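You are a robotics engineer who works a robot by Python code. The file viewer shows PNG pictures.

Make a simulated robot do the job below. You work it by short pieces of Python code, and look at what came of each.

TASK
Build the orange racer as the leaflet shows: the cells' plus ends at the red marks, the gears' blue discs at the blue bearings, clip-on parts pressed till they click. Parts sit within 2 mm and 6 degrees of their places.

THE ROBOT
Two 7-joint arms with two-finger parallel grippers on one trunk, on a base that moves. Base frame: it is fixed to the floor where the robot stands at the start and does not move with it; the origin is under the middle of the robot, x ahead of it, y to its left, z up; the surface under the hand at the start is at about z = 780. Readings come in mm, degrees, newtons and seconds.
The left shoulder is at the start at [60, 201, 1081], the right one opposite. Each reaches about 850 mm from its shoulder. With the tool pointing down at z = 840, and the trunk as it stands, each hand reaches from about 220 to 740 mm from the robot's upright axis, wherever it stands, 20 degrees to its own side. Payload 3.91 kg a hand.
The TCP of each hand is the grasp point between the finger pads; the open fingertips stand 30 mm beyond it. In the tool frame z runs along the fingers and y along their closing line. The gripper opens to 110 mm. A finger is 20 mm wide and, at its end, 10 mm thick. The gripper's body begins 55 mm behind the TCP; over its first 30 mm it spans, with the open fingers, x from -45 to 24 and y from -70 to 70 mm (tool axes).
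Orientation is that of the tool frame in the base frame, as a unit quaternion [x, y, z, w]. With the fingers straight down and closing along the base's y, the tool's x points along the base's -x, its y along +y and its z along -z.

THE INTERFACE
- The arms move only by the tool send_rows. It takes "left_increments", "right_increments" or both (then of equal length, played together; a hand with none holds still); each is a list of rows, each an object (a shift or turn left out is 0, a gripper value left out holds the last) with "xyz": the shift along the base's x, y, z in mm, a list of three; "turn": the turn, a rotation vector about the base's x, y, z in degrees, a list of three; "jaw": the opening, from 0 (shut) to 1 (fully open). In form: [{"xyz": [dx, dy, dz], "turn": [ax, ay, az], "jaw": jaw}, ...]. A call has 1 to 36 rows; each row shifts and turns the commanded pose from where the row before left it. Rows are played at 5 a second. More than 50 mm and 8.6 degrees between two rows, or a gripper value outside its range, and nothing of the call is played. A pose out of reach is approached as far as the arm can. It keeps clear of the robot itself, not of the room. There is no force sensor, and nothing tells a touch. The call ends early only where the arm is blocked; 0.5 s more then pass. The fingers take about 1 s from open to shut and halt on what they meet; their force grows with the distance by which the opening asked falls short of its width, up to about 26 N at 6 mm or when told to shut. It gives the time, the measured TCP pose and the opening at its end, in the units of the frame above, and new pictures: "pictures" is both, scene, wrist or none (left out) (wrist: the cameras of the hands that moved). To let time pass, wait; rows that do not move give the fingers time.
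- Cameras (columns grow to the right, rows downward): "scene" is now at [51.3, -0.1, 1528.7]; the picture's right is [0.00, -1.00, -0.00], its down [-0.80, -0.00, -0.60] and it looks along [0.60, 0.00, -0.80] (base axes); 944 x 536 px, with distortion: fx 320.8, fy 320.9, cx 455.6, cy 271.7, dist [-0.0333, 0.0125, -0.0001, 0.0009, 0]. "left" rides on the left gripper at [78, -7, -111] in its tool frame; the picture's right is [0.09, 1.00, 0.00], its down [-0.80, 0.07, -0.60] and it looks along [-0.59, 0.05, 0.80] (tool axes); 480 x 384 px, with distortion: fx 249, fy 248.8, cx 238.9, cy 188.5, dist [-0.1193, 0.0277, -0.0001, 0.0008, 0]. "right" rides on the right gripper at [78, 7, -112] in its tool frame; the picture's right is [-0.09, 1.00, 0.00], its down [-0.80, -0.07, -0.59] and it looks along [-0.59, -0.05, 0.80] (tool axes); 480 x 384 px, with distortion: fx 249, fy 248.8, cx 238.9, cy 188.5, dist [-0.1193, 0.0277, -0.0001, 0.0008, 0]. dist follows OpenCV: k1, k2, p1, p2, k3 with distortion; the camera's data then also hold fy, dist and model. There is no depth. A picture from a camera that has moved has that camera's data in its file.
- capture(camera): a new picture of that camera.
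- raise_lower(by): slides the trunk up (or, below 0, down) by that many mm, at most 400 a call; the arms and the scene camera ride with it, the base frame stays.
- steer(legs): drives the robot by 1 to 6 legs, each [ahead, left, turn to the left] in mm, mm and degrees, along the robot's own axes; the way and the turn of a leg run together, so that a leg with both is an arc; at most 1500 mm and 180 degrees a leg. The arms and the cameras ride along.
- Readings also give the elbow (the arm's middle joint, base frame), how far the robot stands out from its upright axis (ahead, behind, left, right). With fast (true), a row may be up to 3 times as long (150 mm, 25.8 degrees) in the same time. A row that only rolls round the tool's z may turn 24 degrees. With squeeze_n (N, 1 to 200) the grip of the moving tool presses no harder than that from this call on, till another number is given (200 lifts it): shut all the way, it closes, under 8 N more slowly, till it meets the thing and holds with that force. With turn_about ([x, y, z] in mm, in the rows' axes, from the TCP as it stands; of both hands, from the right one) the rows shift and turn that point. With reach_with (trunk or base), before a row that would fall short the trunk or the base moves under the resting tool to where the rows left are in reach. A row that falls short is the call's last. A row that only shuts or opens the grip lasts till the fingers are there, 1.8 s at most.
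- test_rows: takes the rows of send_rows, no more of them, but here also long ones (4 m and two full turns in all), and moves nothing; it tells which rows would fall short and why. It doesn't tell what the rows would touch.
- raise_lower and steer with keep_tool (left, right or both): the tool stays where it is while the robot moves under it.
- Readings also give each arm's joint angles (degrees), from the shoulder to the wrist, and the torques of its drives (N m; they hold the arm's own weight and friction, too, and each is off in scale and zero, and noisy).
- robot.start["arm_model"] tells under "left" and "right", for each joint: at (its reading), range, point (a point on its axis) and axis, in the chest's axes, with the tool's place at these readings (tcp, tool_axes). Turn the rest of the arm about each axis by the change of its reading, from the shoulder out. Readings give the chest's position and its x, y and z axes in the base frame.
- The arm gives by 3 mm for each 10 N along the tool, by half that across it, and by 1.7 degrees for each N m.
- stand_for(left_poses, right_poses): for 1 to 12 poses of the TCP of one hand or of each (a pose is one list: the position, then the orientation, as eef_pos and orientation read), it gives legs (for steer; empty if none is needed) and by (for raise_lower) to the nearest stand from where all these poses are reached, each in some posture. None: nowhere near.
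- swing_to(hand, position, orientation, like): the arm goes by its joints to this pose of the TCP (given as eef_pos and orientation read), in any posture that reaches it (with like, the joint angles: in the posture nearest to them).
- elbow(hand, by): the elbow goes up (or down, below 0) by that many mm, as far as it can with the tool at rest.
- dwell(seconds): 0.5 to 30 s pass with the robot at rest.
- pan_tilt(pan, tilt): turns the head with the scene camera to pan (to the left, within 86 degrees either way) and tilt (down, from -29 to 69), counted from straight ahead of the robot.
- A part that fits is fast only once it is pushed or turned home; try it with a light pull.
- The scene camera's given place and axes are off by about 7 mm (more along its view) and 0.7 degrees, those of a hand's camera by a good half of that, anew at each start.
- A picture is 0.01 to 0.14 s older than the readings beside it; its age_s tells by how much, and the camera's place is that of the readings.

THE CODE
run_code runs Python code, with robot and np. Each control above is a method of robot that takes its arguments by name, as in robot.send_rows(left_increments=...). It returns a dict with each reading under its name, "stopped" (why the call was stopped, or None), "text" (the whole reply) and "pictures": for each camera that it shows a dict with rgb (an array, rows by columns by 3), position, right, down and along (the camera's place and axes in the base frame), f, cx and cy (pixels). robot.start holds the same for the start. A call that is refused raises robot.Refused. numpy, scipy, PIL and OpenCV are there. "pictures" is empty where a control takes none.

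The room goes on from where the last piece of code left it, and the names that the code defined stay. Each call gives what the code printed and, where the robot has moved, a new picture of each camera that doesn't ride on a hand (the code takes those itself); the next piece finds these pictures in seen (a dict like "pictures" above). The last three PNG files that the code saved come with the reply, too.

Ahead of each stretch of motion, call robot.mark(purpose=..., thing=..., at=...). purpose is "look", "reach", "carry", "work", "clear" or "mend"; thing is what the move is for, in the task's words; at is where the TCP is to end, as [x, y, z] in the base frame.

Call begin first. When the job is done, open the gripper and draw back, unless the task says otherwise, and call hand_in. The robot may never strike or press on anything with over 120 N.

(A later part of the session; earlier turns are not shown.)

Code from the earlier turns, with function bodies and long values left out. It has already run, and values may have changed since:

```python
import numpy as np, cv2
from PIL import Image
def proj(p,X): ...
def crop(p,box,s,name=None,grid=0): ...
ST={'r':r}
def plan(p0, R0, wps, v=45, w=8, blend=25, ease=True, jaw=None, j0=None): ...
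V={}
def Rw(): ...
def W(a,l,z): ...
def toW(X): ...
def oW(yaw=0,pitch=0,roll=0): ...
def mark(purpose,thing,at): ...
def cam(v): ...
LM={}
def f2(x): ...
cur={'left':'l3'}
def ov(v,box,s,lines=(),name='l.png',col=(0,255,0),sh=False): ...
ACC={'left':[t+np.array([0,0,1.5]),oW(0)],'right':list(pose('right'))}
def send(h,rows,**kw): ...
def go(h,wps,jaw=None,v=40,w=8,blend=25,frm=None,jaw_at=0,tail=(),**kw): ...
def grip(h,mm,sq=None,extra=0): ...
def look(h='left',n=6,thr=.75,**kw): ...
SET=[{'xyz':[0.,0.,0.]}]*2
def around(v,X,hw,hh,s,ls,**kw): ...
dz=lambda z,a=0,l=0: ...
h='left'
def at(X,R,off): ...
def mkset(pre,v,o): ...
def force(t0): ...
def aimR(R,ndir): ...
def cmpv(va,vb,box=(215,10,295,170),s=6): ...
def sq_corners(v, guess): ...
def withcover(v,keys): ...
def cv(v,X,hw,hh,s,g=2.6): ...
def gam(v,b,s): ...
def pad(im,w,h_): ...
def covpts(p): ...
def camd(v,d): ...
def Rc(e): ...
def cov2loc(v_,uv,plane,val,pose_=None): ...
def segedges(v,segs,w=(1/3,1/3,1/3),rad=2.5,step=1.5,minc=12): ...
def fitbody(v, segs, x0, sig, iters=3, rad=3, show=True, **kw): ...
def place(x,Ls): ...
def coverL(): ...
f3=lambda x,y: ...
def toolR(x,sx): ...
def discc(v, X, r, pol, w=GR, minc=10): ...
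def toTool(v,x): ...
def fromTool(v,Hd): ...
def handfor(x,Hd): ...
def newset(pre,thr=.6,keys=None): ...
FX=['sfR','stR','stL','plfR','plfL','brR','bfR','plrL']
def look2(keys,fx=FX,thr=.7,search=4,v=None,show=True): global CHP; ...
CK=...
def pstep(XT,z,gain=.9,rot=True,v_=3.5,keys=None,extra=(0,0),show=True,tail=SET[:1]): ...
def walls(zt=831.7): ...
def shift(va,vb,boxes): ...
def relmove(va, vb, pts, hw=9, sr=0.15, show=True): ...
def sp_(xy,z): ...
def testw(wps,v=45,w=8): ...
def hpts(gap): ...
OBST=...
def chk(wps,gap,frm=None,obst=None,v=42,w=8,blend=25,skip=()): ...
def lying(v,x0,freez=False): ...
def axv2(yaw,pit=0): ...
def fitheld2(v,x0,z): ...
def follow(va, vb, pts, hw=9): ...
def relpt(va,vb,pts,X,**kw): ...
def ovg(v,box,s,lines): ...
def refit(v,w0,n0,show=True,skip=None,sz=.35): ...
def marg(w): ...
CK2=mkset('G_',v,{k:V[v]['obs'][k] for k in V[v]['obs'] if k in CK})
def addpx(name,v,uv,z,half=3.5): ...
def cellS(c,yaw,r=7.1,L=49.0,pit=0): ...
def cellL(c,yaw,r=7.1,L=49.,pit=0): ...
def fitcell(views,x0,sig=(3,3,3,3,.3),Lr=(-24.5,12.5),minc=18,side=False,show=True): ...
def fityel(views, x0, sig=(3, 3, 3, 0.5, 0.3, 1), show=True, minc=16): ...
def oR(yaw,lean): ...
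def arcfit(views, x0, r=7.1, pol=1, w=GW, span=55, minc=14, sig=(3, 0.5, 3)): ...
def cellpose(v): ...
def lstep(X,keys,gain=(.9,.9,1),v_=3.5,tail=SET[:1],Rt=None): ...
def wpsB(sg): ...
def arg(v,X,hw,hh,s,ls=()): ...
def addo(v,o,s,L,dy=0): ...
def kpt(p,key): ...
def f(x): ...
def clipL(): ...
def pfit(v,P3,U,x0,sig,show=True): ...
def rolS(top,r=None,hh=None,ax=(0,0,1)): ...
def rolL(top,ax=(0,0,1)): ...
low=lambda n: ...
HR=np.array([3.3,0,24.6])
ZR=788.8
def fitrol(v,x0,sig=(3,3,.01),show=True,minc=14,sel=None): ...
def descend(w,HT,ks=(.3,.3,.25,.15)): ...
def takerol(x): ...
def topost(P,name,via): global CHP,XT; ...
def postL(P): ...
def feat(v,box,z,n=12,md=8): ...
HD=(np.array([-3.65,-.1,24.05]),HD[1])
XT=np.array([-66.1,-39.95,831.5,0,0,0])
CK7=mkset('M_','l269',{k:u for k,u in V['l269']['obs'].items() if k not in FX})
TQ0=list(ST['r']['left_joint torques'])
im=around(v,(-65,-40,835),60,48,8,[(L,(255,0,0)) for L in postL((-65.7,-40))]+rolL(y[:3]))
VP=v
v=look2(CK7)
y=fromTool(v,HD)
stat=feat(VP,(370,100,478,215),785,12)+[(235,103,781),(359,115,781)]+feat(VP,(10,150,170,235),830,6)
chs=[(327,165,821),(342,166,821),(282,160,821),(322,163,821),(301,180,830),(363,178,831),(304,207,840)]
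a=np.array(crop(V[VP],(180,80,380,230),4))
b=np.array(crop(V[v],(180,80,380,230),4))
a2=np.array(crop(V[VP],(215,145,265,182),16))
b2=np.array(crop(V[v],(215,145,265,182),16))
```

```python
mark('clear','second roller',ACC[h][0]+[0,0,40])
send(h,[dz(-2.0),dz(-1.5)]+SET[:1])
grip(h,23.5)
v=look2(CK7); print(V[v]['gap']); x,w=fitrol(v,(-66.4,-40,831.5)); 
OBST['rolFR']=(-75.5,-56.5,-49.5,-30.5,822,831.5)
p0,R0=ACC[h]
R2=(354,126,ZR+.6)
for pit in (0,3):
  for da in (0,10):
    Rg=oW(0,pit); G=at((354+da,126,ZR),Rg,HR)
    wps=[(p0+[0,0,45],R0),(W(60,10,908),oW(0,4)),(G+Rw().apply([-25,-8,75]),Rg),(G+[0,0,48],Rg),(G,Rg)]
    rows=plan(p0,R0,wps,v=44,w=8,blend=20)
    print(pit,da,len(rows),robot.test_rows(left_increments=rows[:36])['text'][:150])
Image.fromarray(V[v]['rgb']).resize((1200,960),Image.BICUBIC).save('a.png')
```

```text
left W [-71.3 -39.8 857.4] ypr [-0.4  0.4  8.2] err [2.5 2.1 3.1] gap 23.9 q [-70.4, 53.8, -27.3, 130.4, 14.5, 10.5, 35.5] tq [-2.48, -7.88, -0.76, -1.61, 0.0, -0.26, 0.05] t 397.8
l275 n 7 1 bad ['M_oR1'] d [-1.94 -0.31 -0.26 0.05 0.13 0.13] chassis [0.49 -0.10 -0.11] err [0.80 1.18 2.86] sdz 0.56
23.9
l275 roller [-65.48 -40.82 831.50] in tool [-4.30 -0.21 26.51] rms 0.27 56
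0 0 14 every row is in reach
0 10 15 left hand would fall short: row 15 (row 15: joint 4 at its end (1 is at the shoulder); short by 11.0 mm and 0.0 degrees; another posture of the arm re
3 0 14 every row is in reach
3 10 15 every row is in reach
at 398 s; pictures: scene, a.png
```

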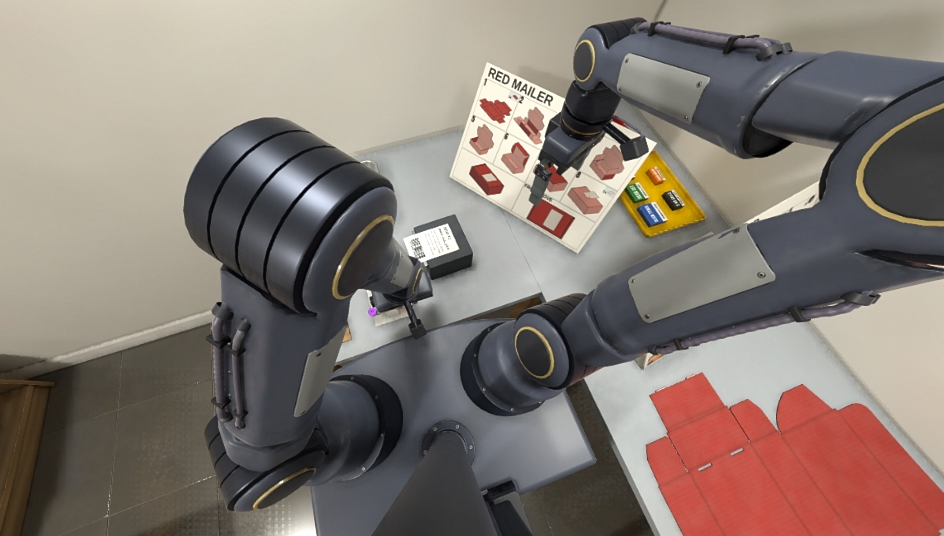

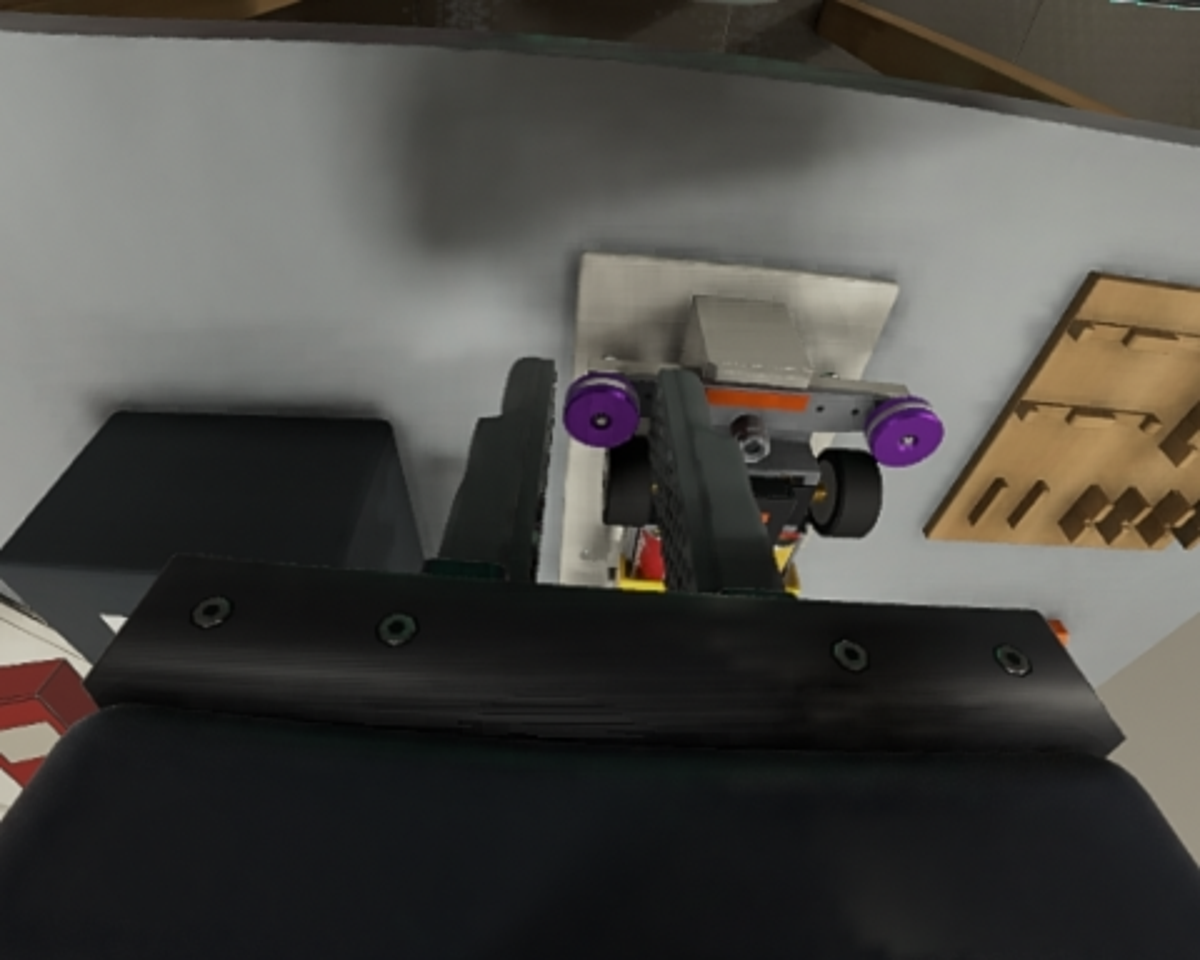

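```python
Rg=oW(0,4); HP=np.array([3.3,0,24.6]); e_=Rw().apply([.5,3.5,0]); G=at(R2,Rg,HP)-e_
wps=[(p0+[0,0,45],R0),(W(60,10,908),oW(0,6)),(G+Rw().apply([-25,-8,75]),Rg),(G+[0,0,48],Rg),(G+[0,0,17],Rg)]
print(chk(wps,23.5,v=42,blend=20))
mark('reach','third roller',G)
go(h,wps,v=44,blend=20,tail=SET)
v=look(h,quiet=True,only=()); x,w=fitrol(v,R2); x,w=fitrol(v,x,sig=(3,3,5))
im=ov(v,(140,80,340,240),6,rolL(x),'a.png'); Image.fromarray(V[v]['rgb']).resize((1200,960),Image.BICUBIC).save('b.png')
```

```text
{'bumpF': (-1.5, 'f'), 'mid': (0.7, 'f'), 'table': (21.1, 'f'), 'wheelsF': (3.7, 'f'), 'rolFR': (0.3, 'f'), 'rimF': (12.1, 'f')}
left W [360.  125.9 832.5] ypr [0.1 0.2 4.4] err [4.9 3.4 1.3] gap 23.9 q [-8.5, 81.3, -27.1, 31.5, 6.8, 65.4, 1.9] tq [-6.48, -15.15, -0.52, -7.97, -0.01, -0.17, 0.03] t 401.3
l276 roller [357.12 127.80 789.40] in tool [6.19 1.75 42.76] rms 0.15 56
l276 roller [356.77 127.77 790.02] in tool [6.49 1.72 42.11] rms 0.12 57
at 401 s; pictures: scene, a.png, b.png
```

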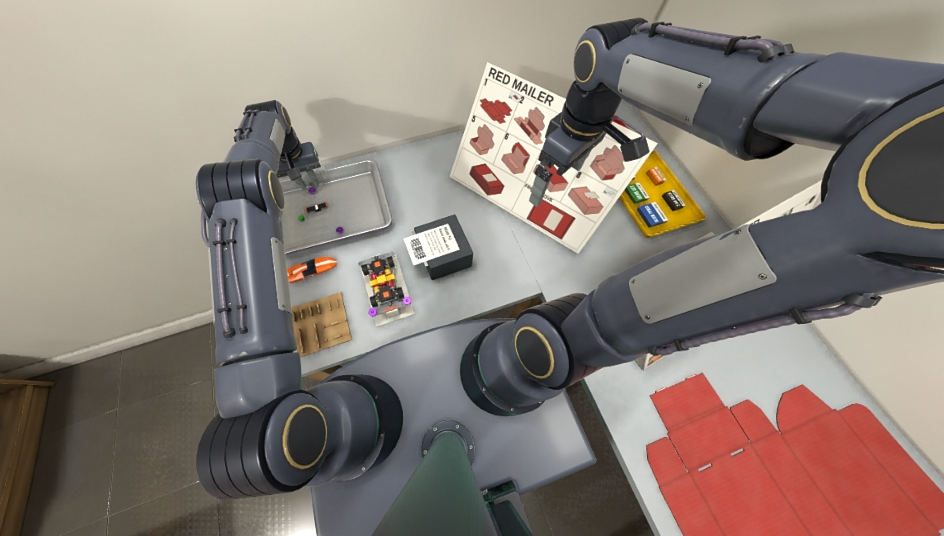

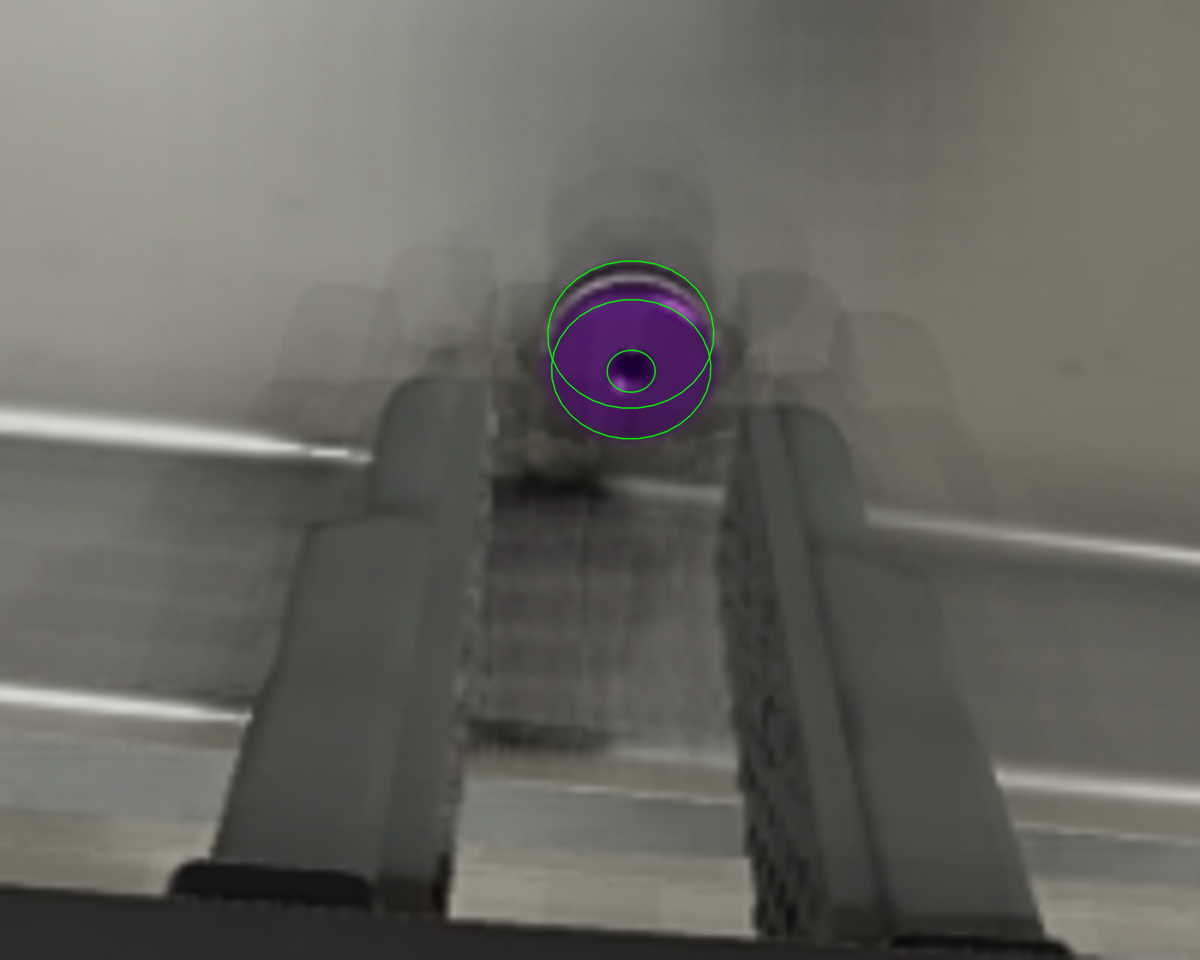

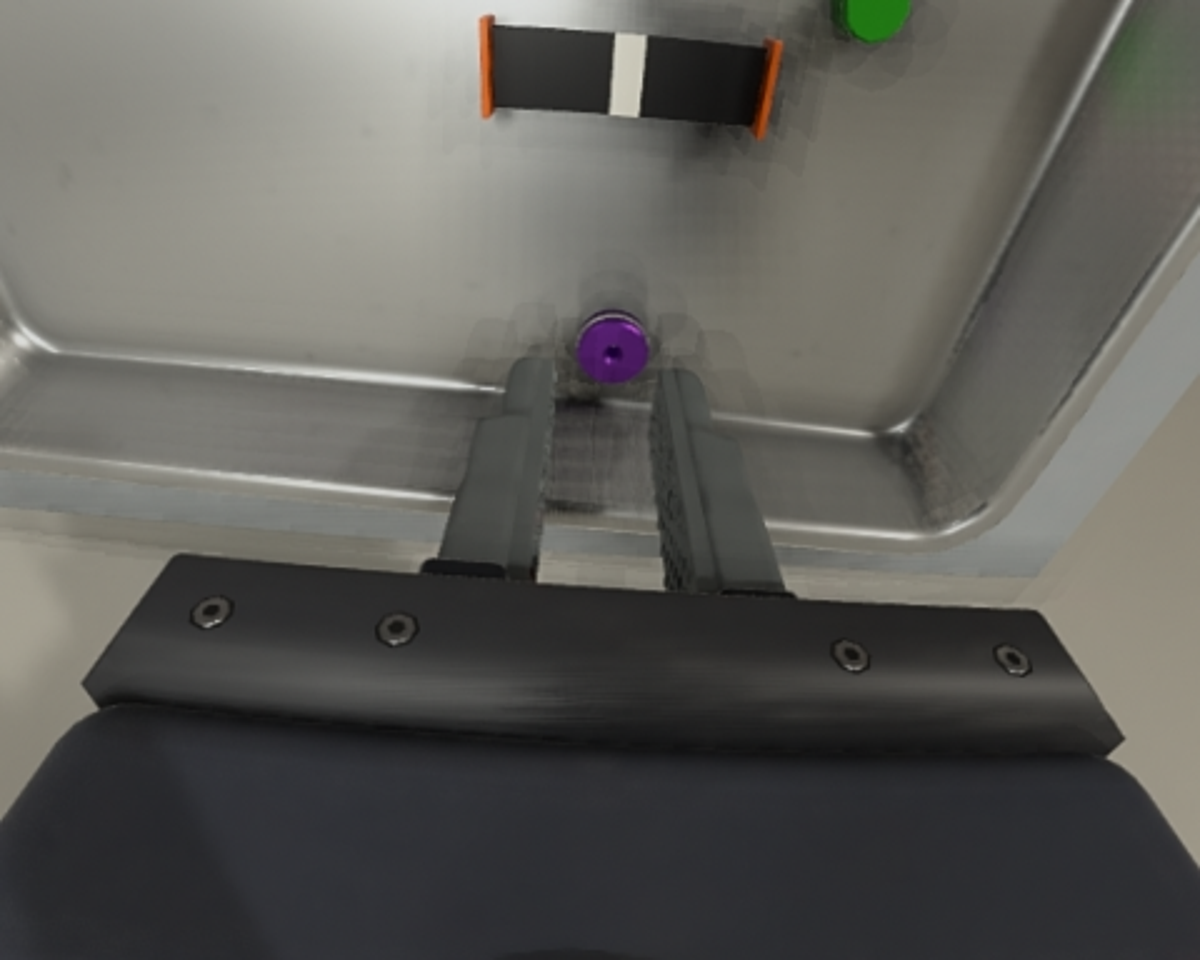

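```python
v=descend(w,HP+[0,0,.3]); x,w=fitrol(v,x,sig=(3,3,5)); print(f2(toW(V[v]['tcp'])),f2(toW(ACC[h][0])),ST['r']['left_joint torques'])
im=ov(v,(140,80,340,240),6,rolL(x),'a.png')
```

```text
l277 roller [355.90 127.38 790.93] in tool [0.26 -0.24 24.62] rms 0.09 59
[354.28 127.55 815.50] [353.21 124.26 813.77] [-6.59, -14.99, -0.29, -7.57, -0.04, -0.17, 0.07]
at 403 s; pictures: scene, a.png
```

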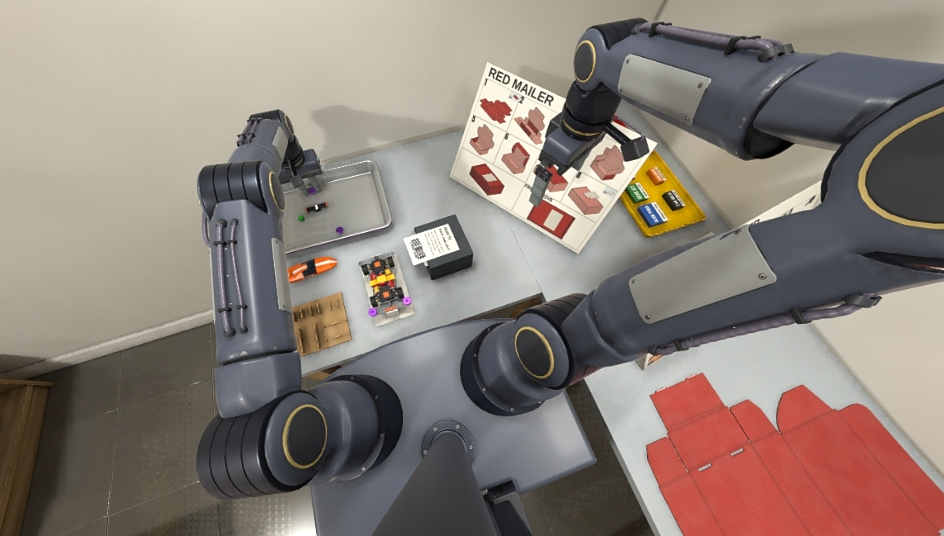

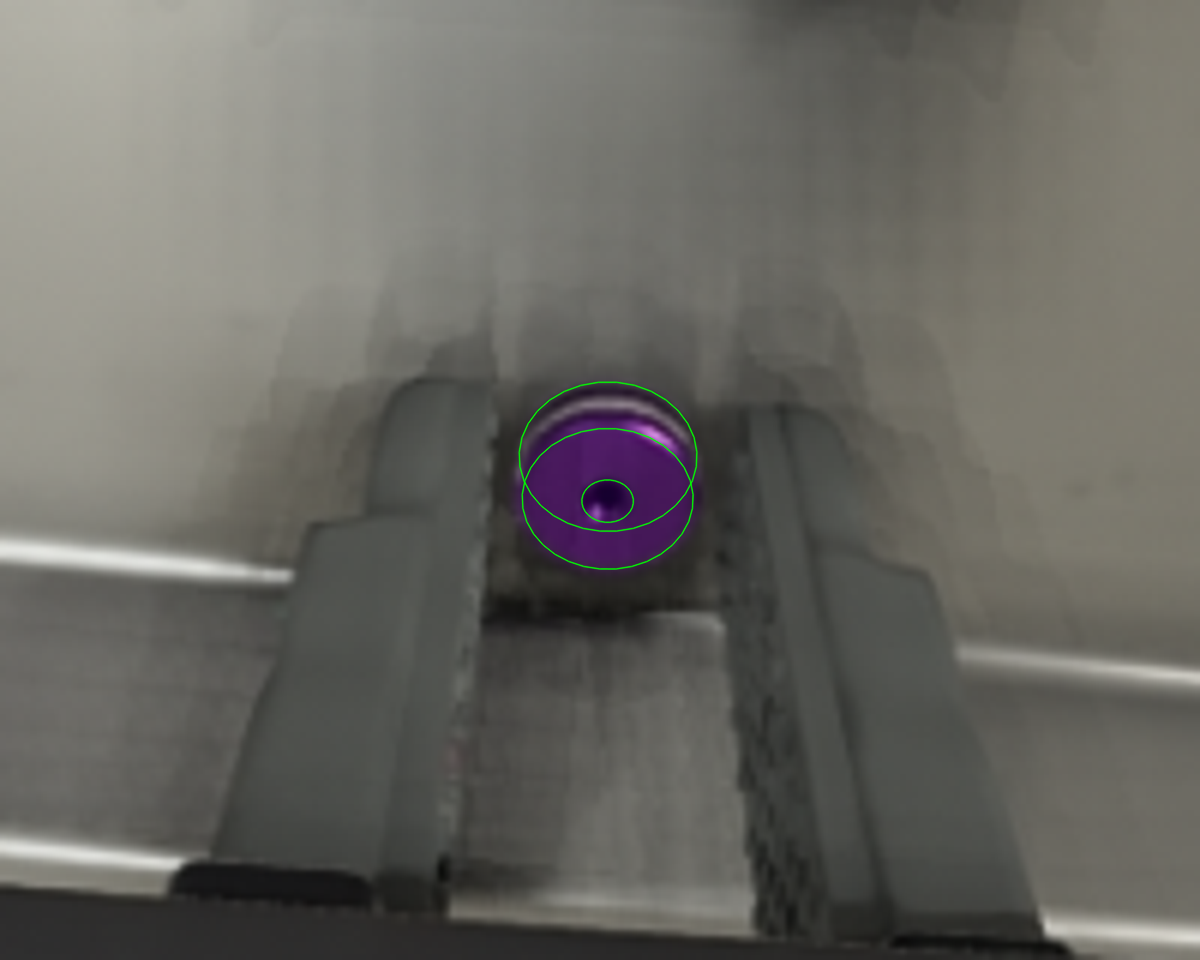

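```python
send(h,[dz(0,3.0,0)]+SET[:1])
HD=takerol(x); v=cur[h]; x2,w2=fitrol(v,fromTool(v,HD)[:3],sig=(3,3,5),sel=lambda n:np.abs(n[:,0])<.8); print(HD[0])
im=ov(v,(190,110,290,190),10,rolL(x2),'a.png')
```

```text
left W [357.2 127.4 816.8] ypr [-0.1  0.1  4.3] err [1.  3.1 3. ] gap 17.6 q [-7.8, 82.6, -26.9, 31.7, 6.8, 63.8, 1.8] tq [-6.78, -15.24, -0.42, -7.55, 0.01, -0.22, 0.04] t 404.1
l278 roller [356.28 127.41 790.93] in tool [2.84 -0.05 25.73] rms 0.16 39
l278 roller [355.46 127.33 792.21] in tool [3.56 -0.12 24.40] rms 0.1 40
[ 2.8 -0.  25.7]
at 404 s; pictures: scene, a.png
```

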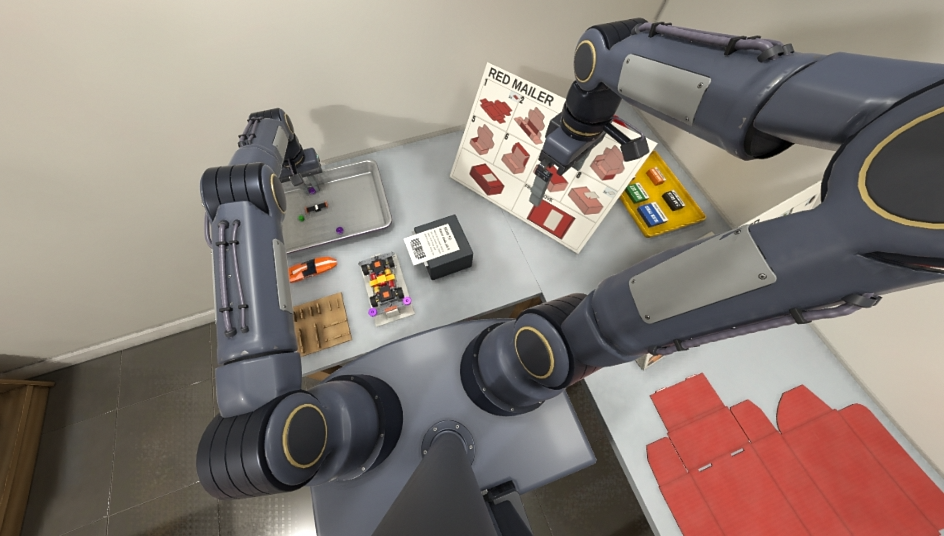

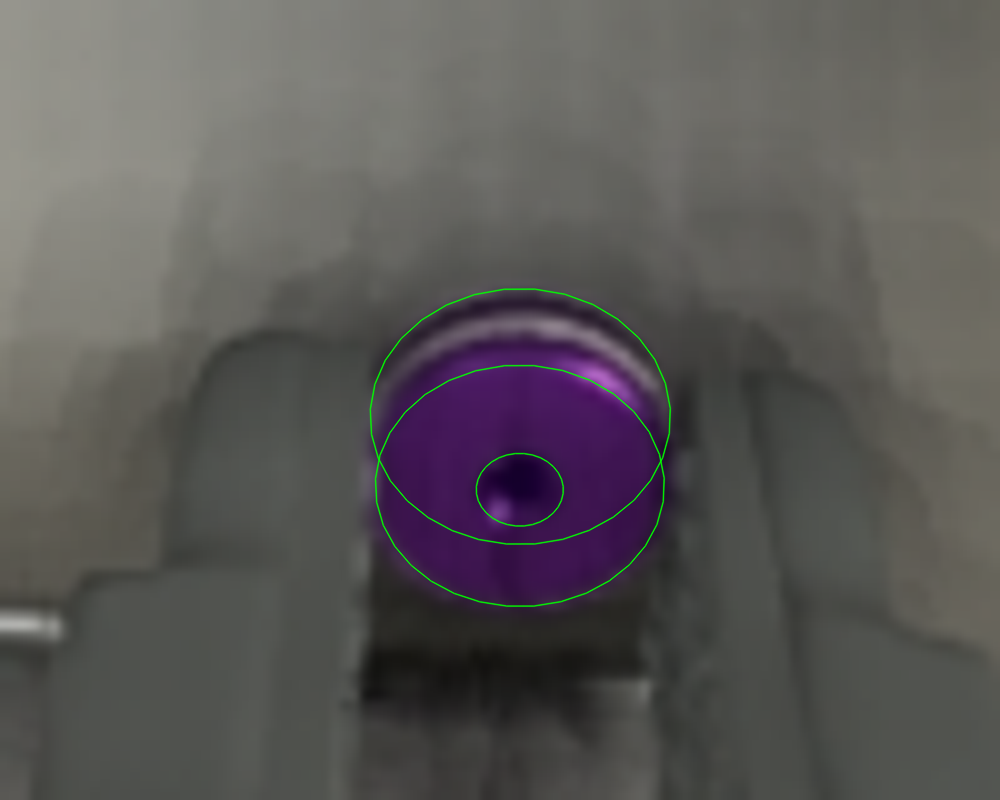

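```python
HD=(np.array([3.0,-.05,25.3]),HD[1])
topost((65.7,40),'third roller',[(W(220,85,895),oW(0,4))])
v=look2(CK+CK2,search=6); y=fromTool(v,HD); print(f2(y))
im=around(v,(65,40,840),60,48,8,[(L,(255,0,0)) for L in postL((65.7,40))]+rolL(y[:3]))
Image.fromarray(im).save('a.png'); Image.fromarray(V[v]['rgb']).resize((1200,960),Image.BICUBIC).save('b.png')
```

```text
{'table': (10.0, 'f'), 'rimF': (10.9, 'f'), 'bumpR': (7.8, 'f'), 'mid': (9.8, 'f'), 'wheelsR': (11.2, 'f')}
left W [ 68.2  42.4 885.1] ypr [0.1 0.4 4.4] err [3.2 4.4 2.1] gap 17.6 q [-45.2, 47.0, -32.4, 114.3, 5.3, 26.9, 16.2] tq [-3.68, -8.23, -0.38, -4.16, 0.0, -0.27, 0.09] t 407.1
l279 n 4 1 bad [] d [-1.81 -0.53 -1.06 -0.03 0.15 0.12] chassis [0.08 0.75 0.44] err [1.67 3.30 1.09] sdz 0.54
[65.77 40.12 858.59 -0.24 0.06 0.16]
at 407 s; pictures: scene, a.png, b.png
```

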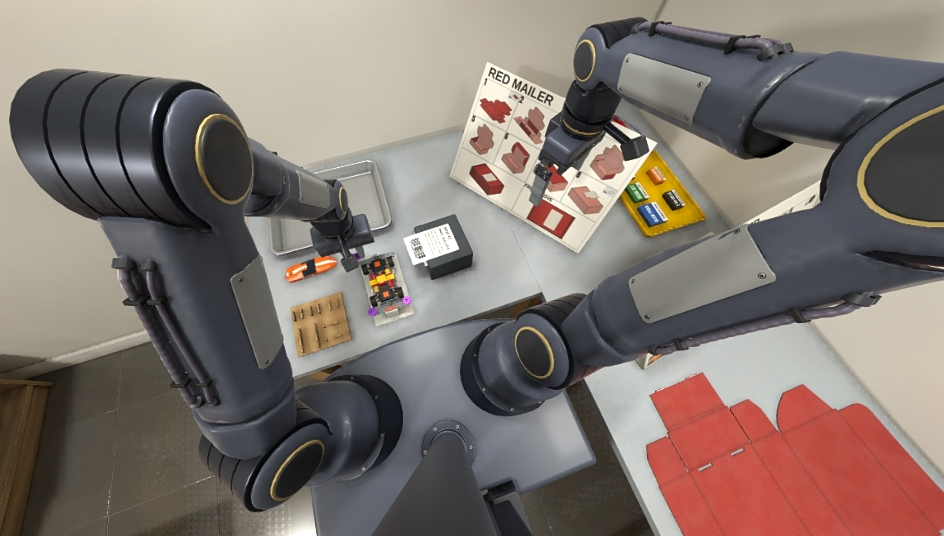

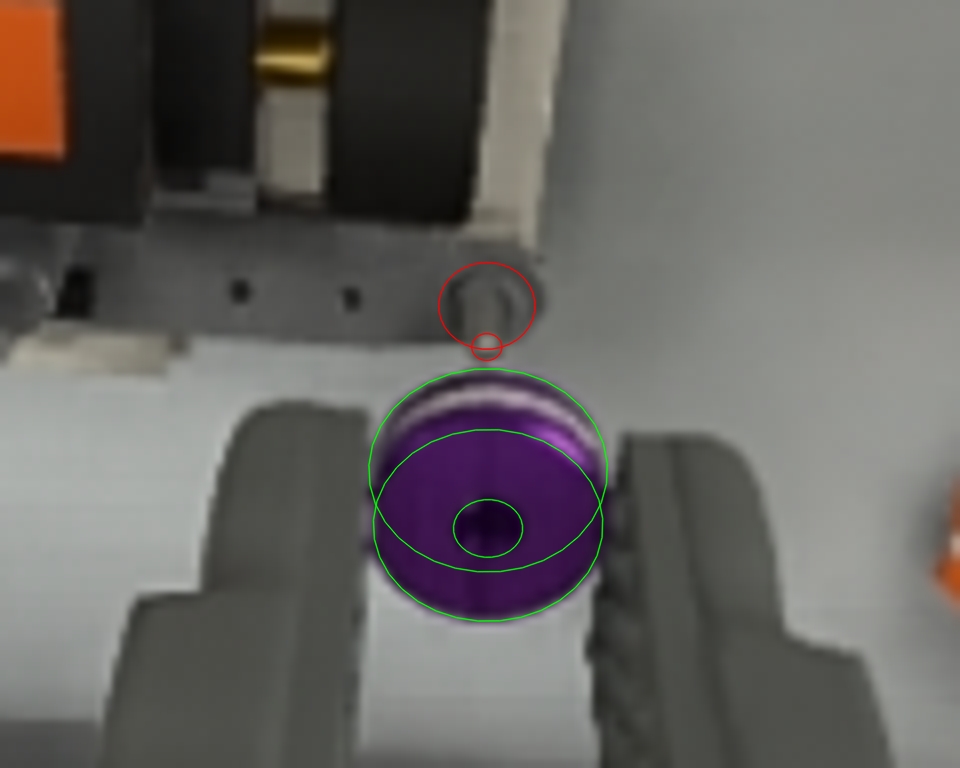

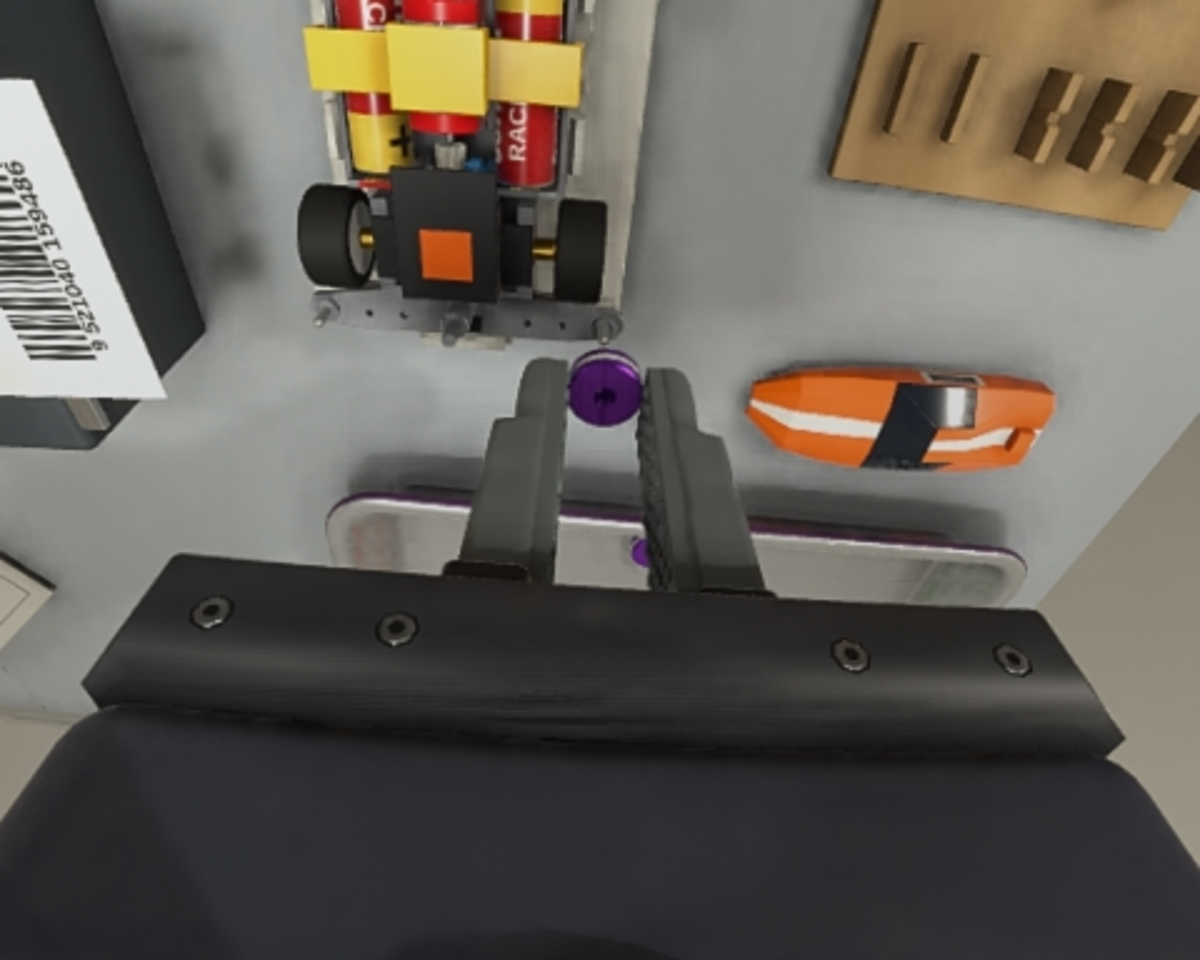

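```python
v='l279'
CK8=mkset('N_',v,{k:u for k,u in V[v]['obs'].items() if k not in FX}); print(CK8)
q=lambda x,y:((x+.5)/2.5-.5,(y+.5)/2.5-.5)
for i,(uv,z) in enumerate([((420,229),840),((471,232),840),((423,279),840),((473,282),840),((392,110),841.5),((486,114),841.5),((580,107),838),((312,90),838),((404,299),840),((498,303),840)]):
    CK8.append(addpx('N_x%d'%i,v,q(*uv),z))
print([f2(toW(LM[k]['X'])) for k in CK8])
XT=np.array([65.8,40,831.5,0,0,0])
y=pstep(XT,841,keys=CK8,v_=4.5)
TQ0=list(ST['r']['left_joint torques'])
v=cur[h]; im=around(v,(65,40,835),60,48,8,[(L,(255,0,0)) for L in postL((65.7,40))]+rolL(y[:3]))
Image.fromarray(im).save('a.png')
```

```text
['N_hrRo', 'N_hrRi', 'N_hrLi', 'N_hrLo']
['[67.03 -27.87 821.04]', '[67.08 -18.05 821.00]', '[66.98 18.01 820.97]', '[66.85 28.12 820.96]', '[34.72 -5.98 840.00]', '[34.66 6.03 840.00]', '[47.22 -6.24 840.00]', '[47.15 6.10 840.00]', '[8.81 -9.66 841.50]', '[8.51 10.14 841.50]', '[6.31 29.49 838.00]', '[6.13 -27.74 838.00]', '[52.90 -11.53 840.00]', '[52.29 12.19 840.00]']
l280 n 13 1 bad [] d [-1.90 -0.09 -1.42 0.14 0.28 0.17] chassis [-0.15 0.56 0.34] err [2.15 2.59 1.21] sdz 0.24
cmd [0.03 -0.11 -17.59] got [0.67 -0.44 -17.46] now [66.44 39.68 841.13 0.12 -0.01 0.20] gap 17.6 tq [-3.82, -9.01, -0.48, -3.76, 0.01, -0.29, -0.02]
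at 408 s; pictures: scene, a.png
```

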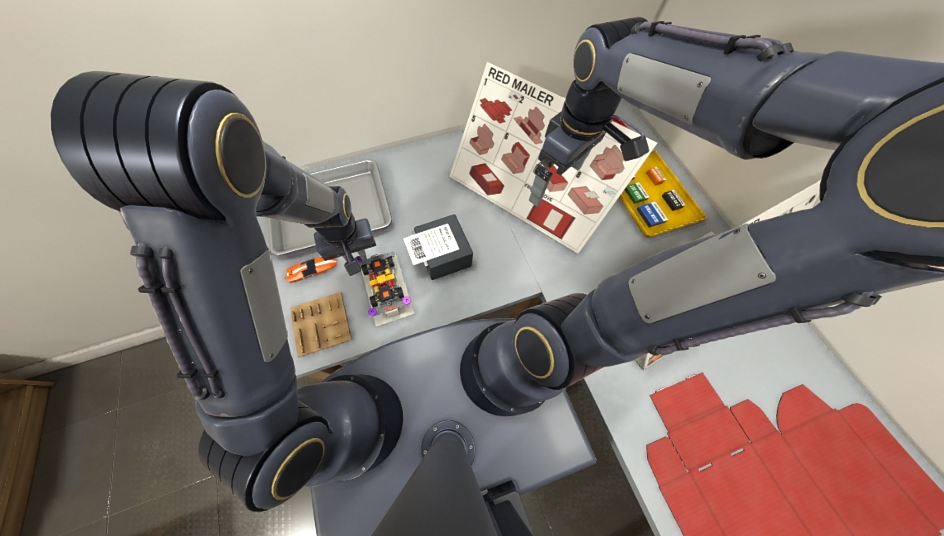

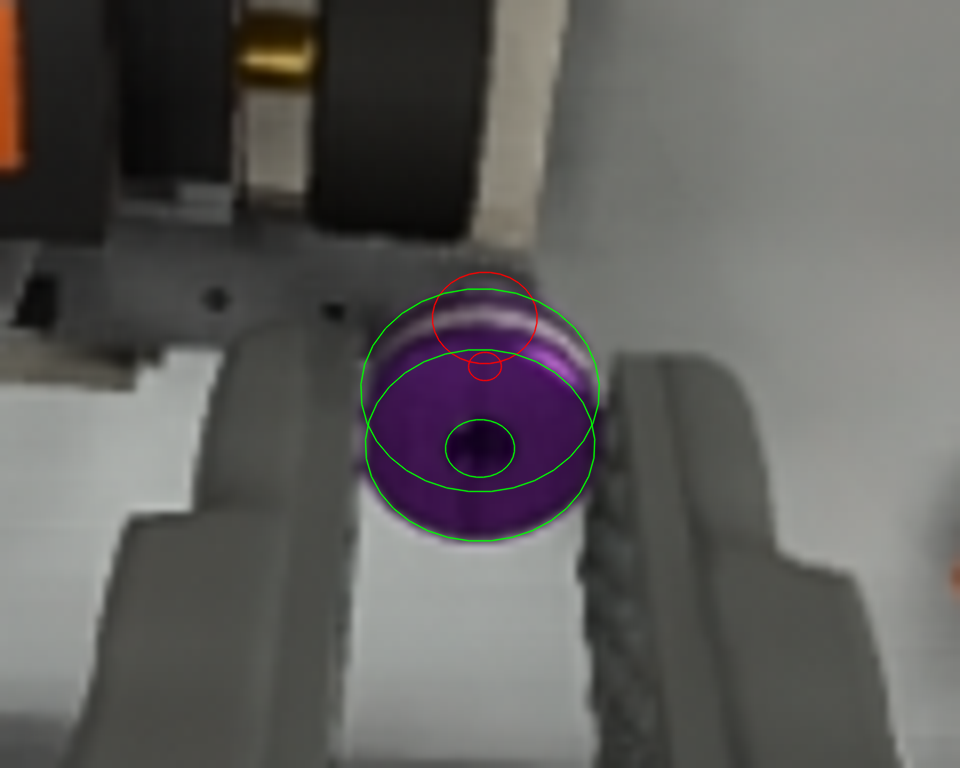

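```python
XT=np.array([66.0,40,831.5,0,0,0])
y=pstep(XT,836,keys=CK8,gain=.7,rot=False,v_=2.5); print(f2(force(TQ0)))
```

```text
l281 n 12 1 bad ['N_x9'] d [-0.70 -0.64 -0.89 0.11 0.31 0.11] chassis [-0.24 0.84 0.45] err [1.49 3.03 0.67] sdz 0.27
cmd [-0.31 0.22 -5.13] got [-0.82 0.25 -5.67] now [65.63 39.93 835.46 0.07 0.01 0.16] gap 17.6 tq [-3.51, -8.61, -0.61, -3.4, -0.03, -0.32, -0.02]
[0.22 0.39 -1.47]
at 409 s; pictures: scene
```

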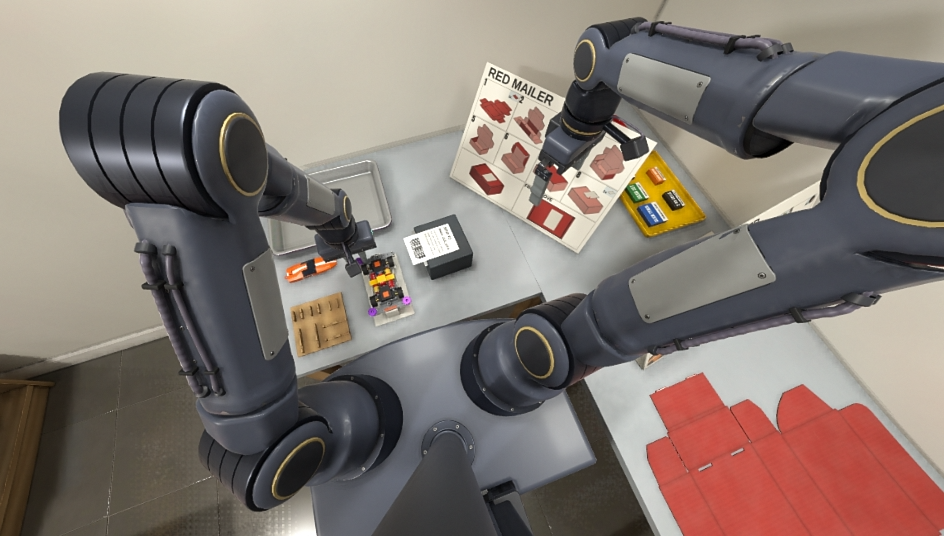

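```python
mark('work','third roller: press it onto the rear left post',ACC[h][0]+[0,0,-8])
send(h,[dz(-2.6),dz(-2.2),dz(-1.9),dz(-1.4)]+SET[:1]); v=look2(CK8); y=fromTool(v,HD); print(f2(y),V[v]['gap'],f2(force(TQ0)))
fitrol(v,y[:3],sel=lambda n:np.abs(n[:,0])<.8); VP=v
a=np.array(crop(V[v],(100,50,300,200),4)); a2=np.array(crop(V[v],(217,138,267,175),16))
Image.fromarray(np.vstack([a,a2])).save('a.png')
```

```text
l282 n 13 1 bad ['N_x9'] d [-0.80 -0.47 -0.95 0.18 0.31 0.08] chassis [-0.10 0.67 0.44] err [1.29 2.40 5.41] sdz 0.25
[65.31 39.57 832.09 0.17 -0.06 0.35] 17.6 [0.09 -0.66 -9.27]
l282 roller [64.99 39.56 832.09] in tool [3.32 -0.06 25.28] rms 0.18 39
at 410 s; pictures: scene, a.png
```

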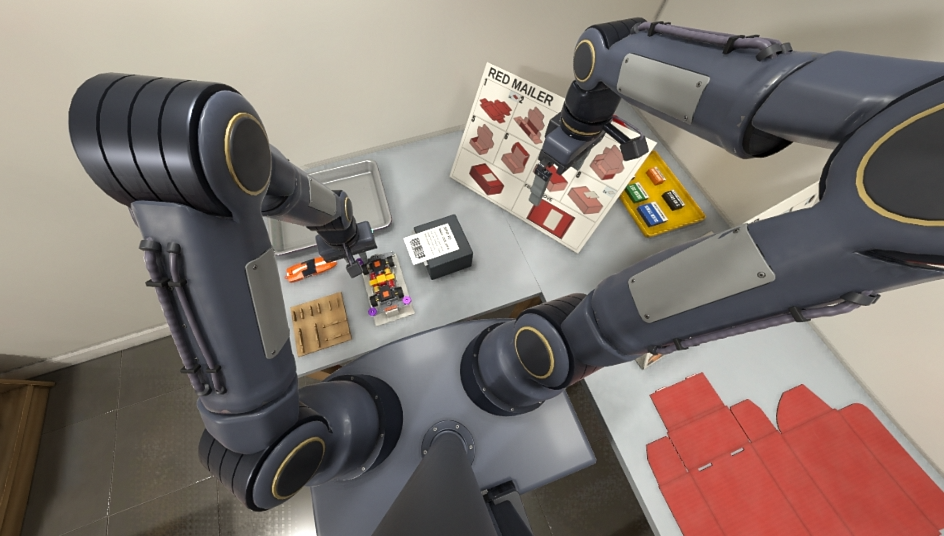

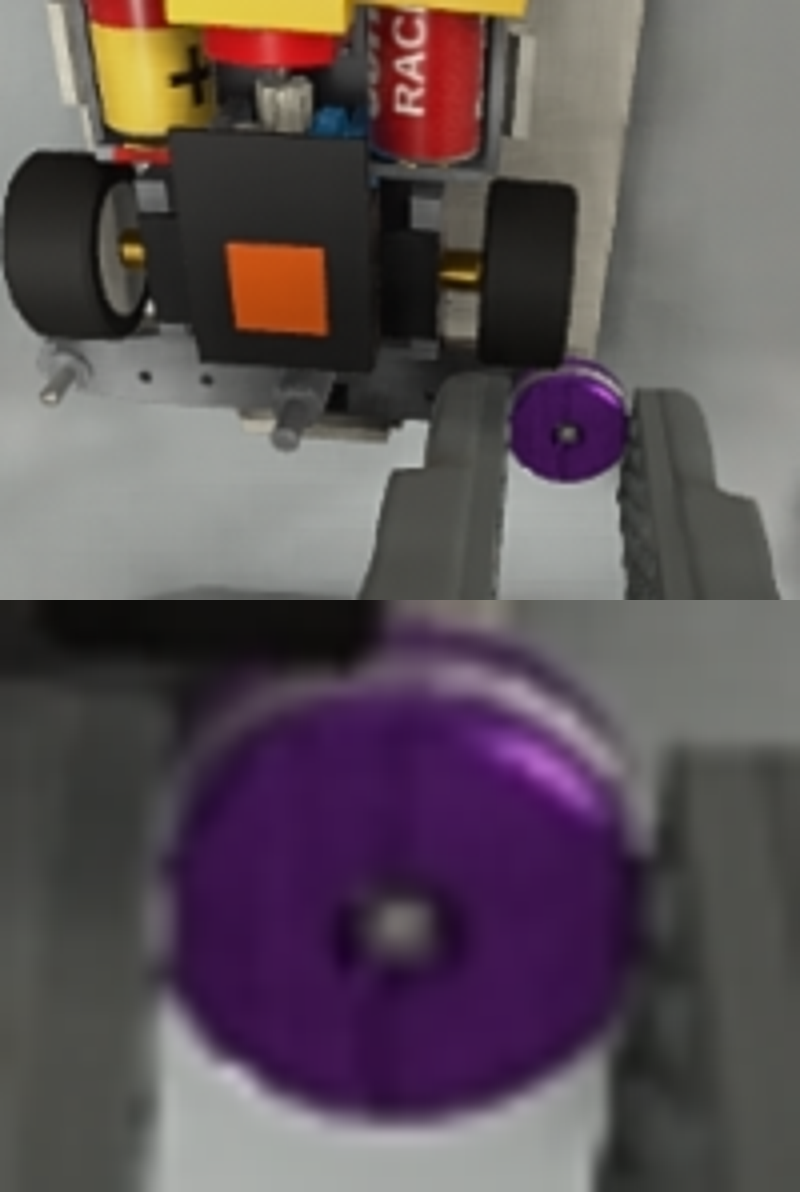

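```python
mark('work','third roller: light pull to check it',ACC[h][0]+[0,0,8])
send(h,[dz(3.4),dz(2.8),dz(1.8)]+SET); v=look2(CK8); y=fromTool(v,HD); print(f2(y),V[v]['gap'],f2(force(TQ0)))
stat=feat(VP,(335,10,470,110),790,12)+feat(VP,(10,30,70,170),852,6)+feat(VP,(295,150,440,200),795,5)
relmove(VP,v,stat)
chs=[tuple(proj(cam(VP),[LM[k]['X']])[0])+(LM[k]['X'][2],) for k in V[VP]['obs'] if k in CK8]
chs=[c for c in chs if c[1]>8]
relmove(VP,v,chs,hw=5)
a=np.array(crop(V[VP],(100,50,300,200),4)); b=np.array(crop(V[v],(100,50,300,200),4))
a2=np.array(crop(V[VP],(217,138,267,175),16)); b2=np.array(crop(V[v],(217,138,267,175),16))
Image.fromarray(np.vstack([np.hstack([a,b]),np.hstack([a2,b2])])).save('a.png')
```

```text
l283 n 12 1 bad ['N_x4', 'N_x7', 'N_x9'] d [0.03 -0.52 -3.08 0.24 0.48 0.02] chassis [-0.00 0.35 0.10] err [2.00 1.64 -1.72] sdz 0.27
[65.60 39.57 832.97 0.33 0.14 0.47] 17.6 [-0.19 -0.54 1.97]
n 18 move [0.24 -1.45 2.06] rot [0.28 -0.11 -0.11] sd [0.11 0.12 0.20] rms px 0.17
n 10 move [0.59 0.15 0.17] rot [-0.06 0.88 0.21] sd [0.06 0.11 0.20] rms px 0.17
at 411 s; pictures: scene, a.png
```

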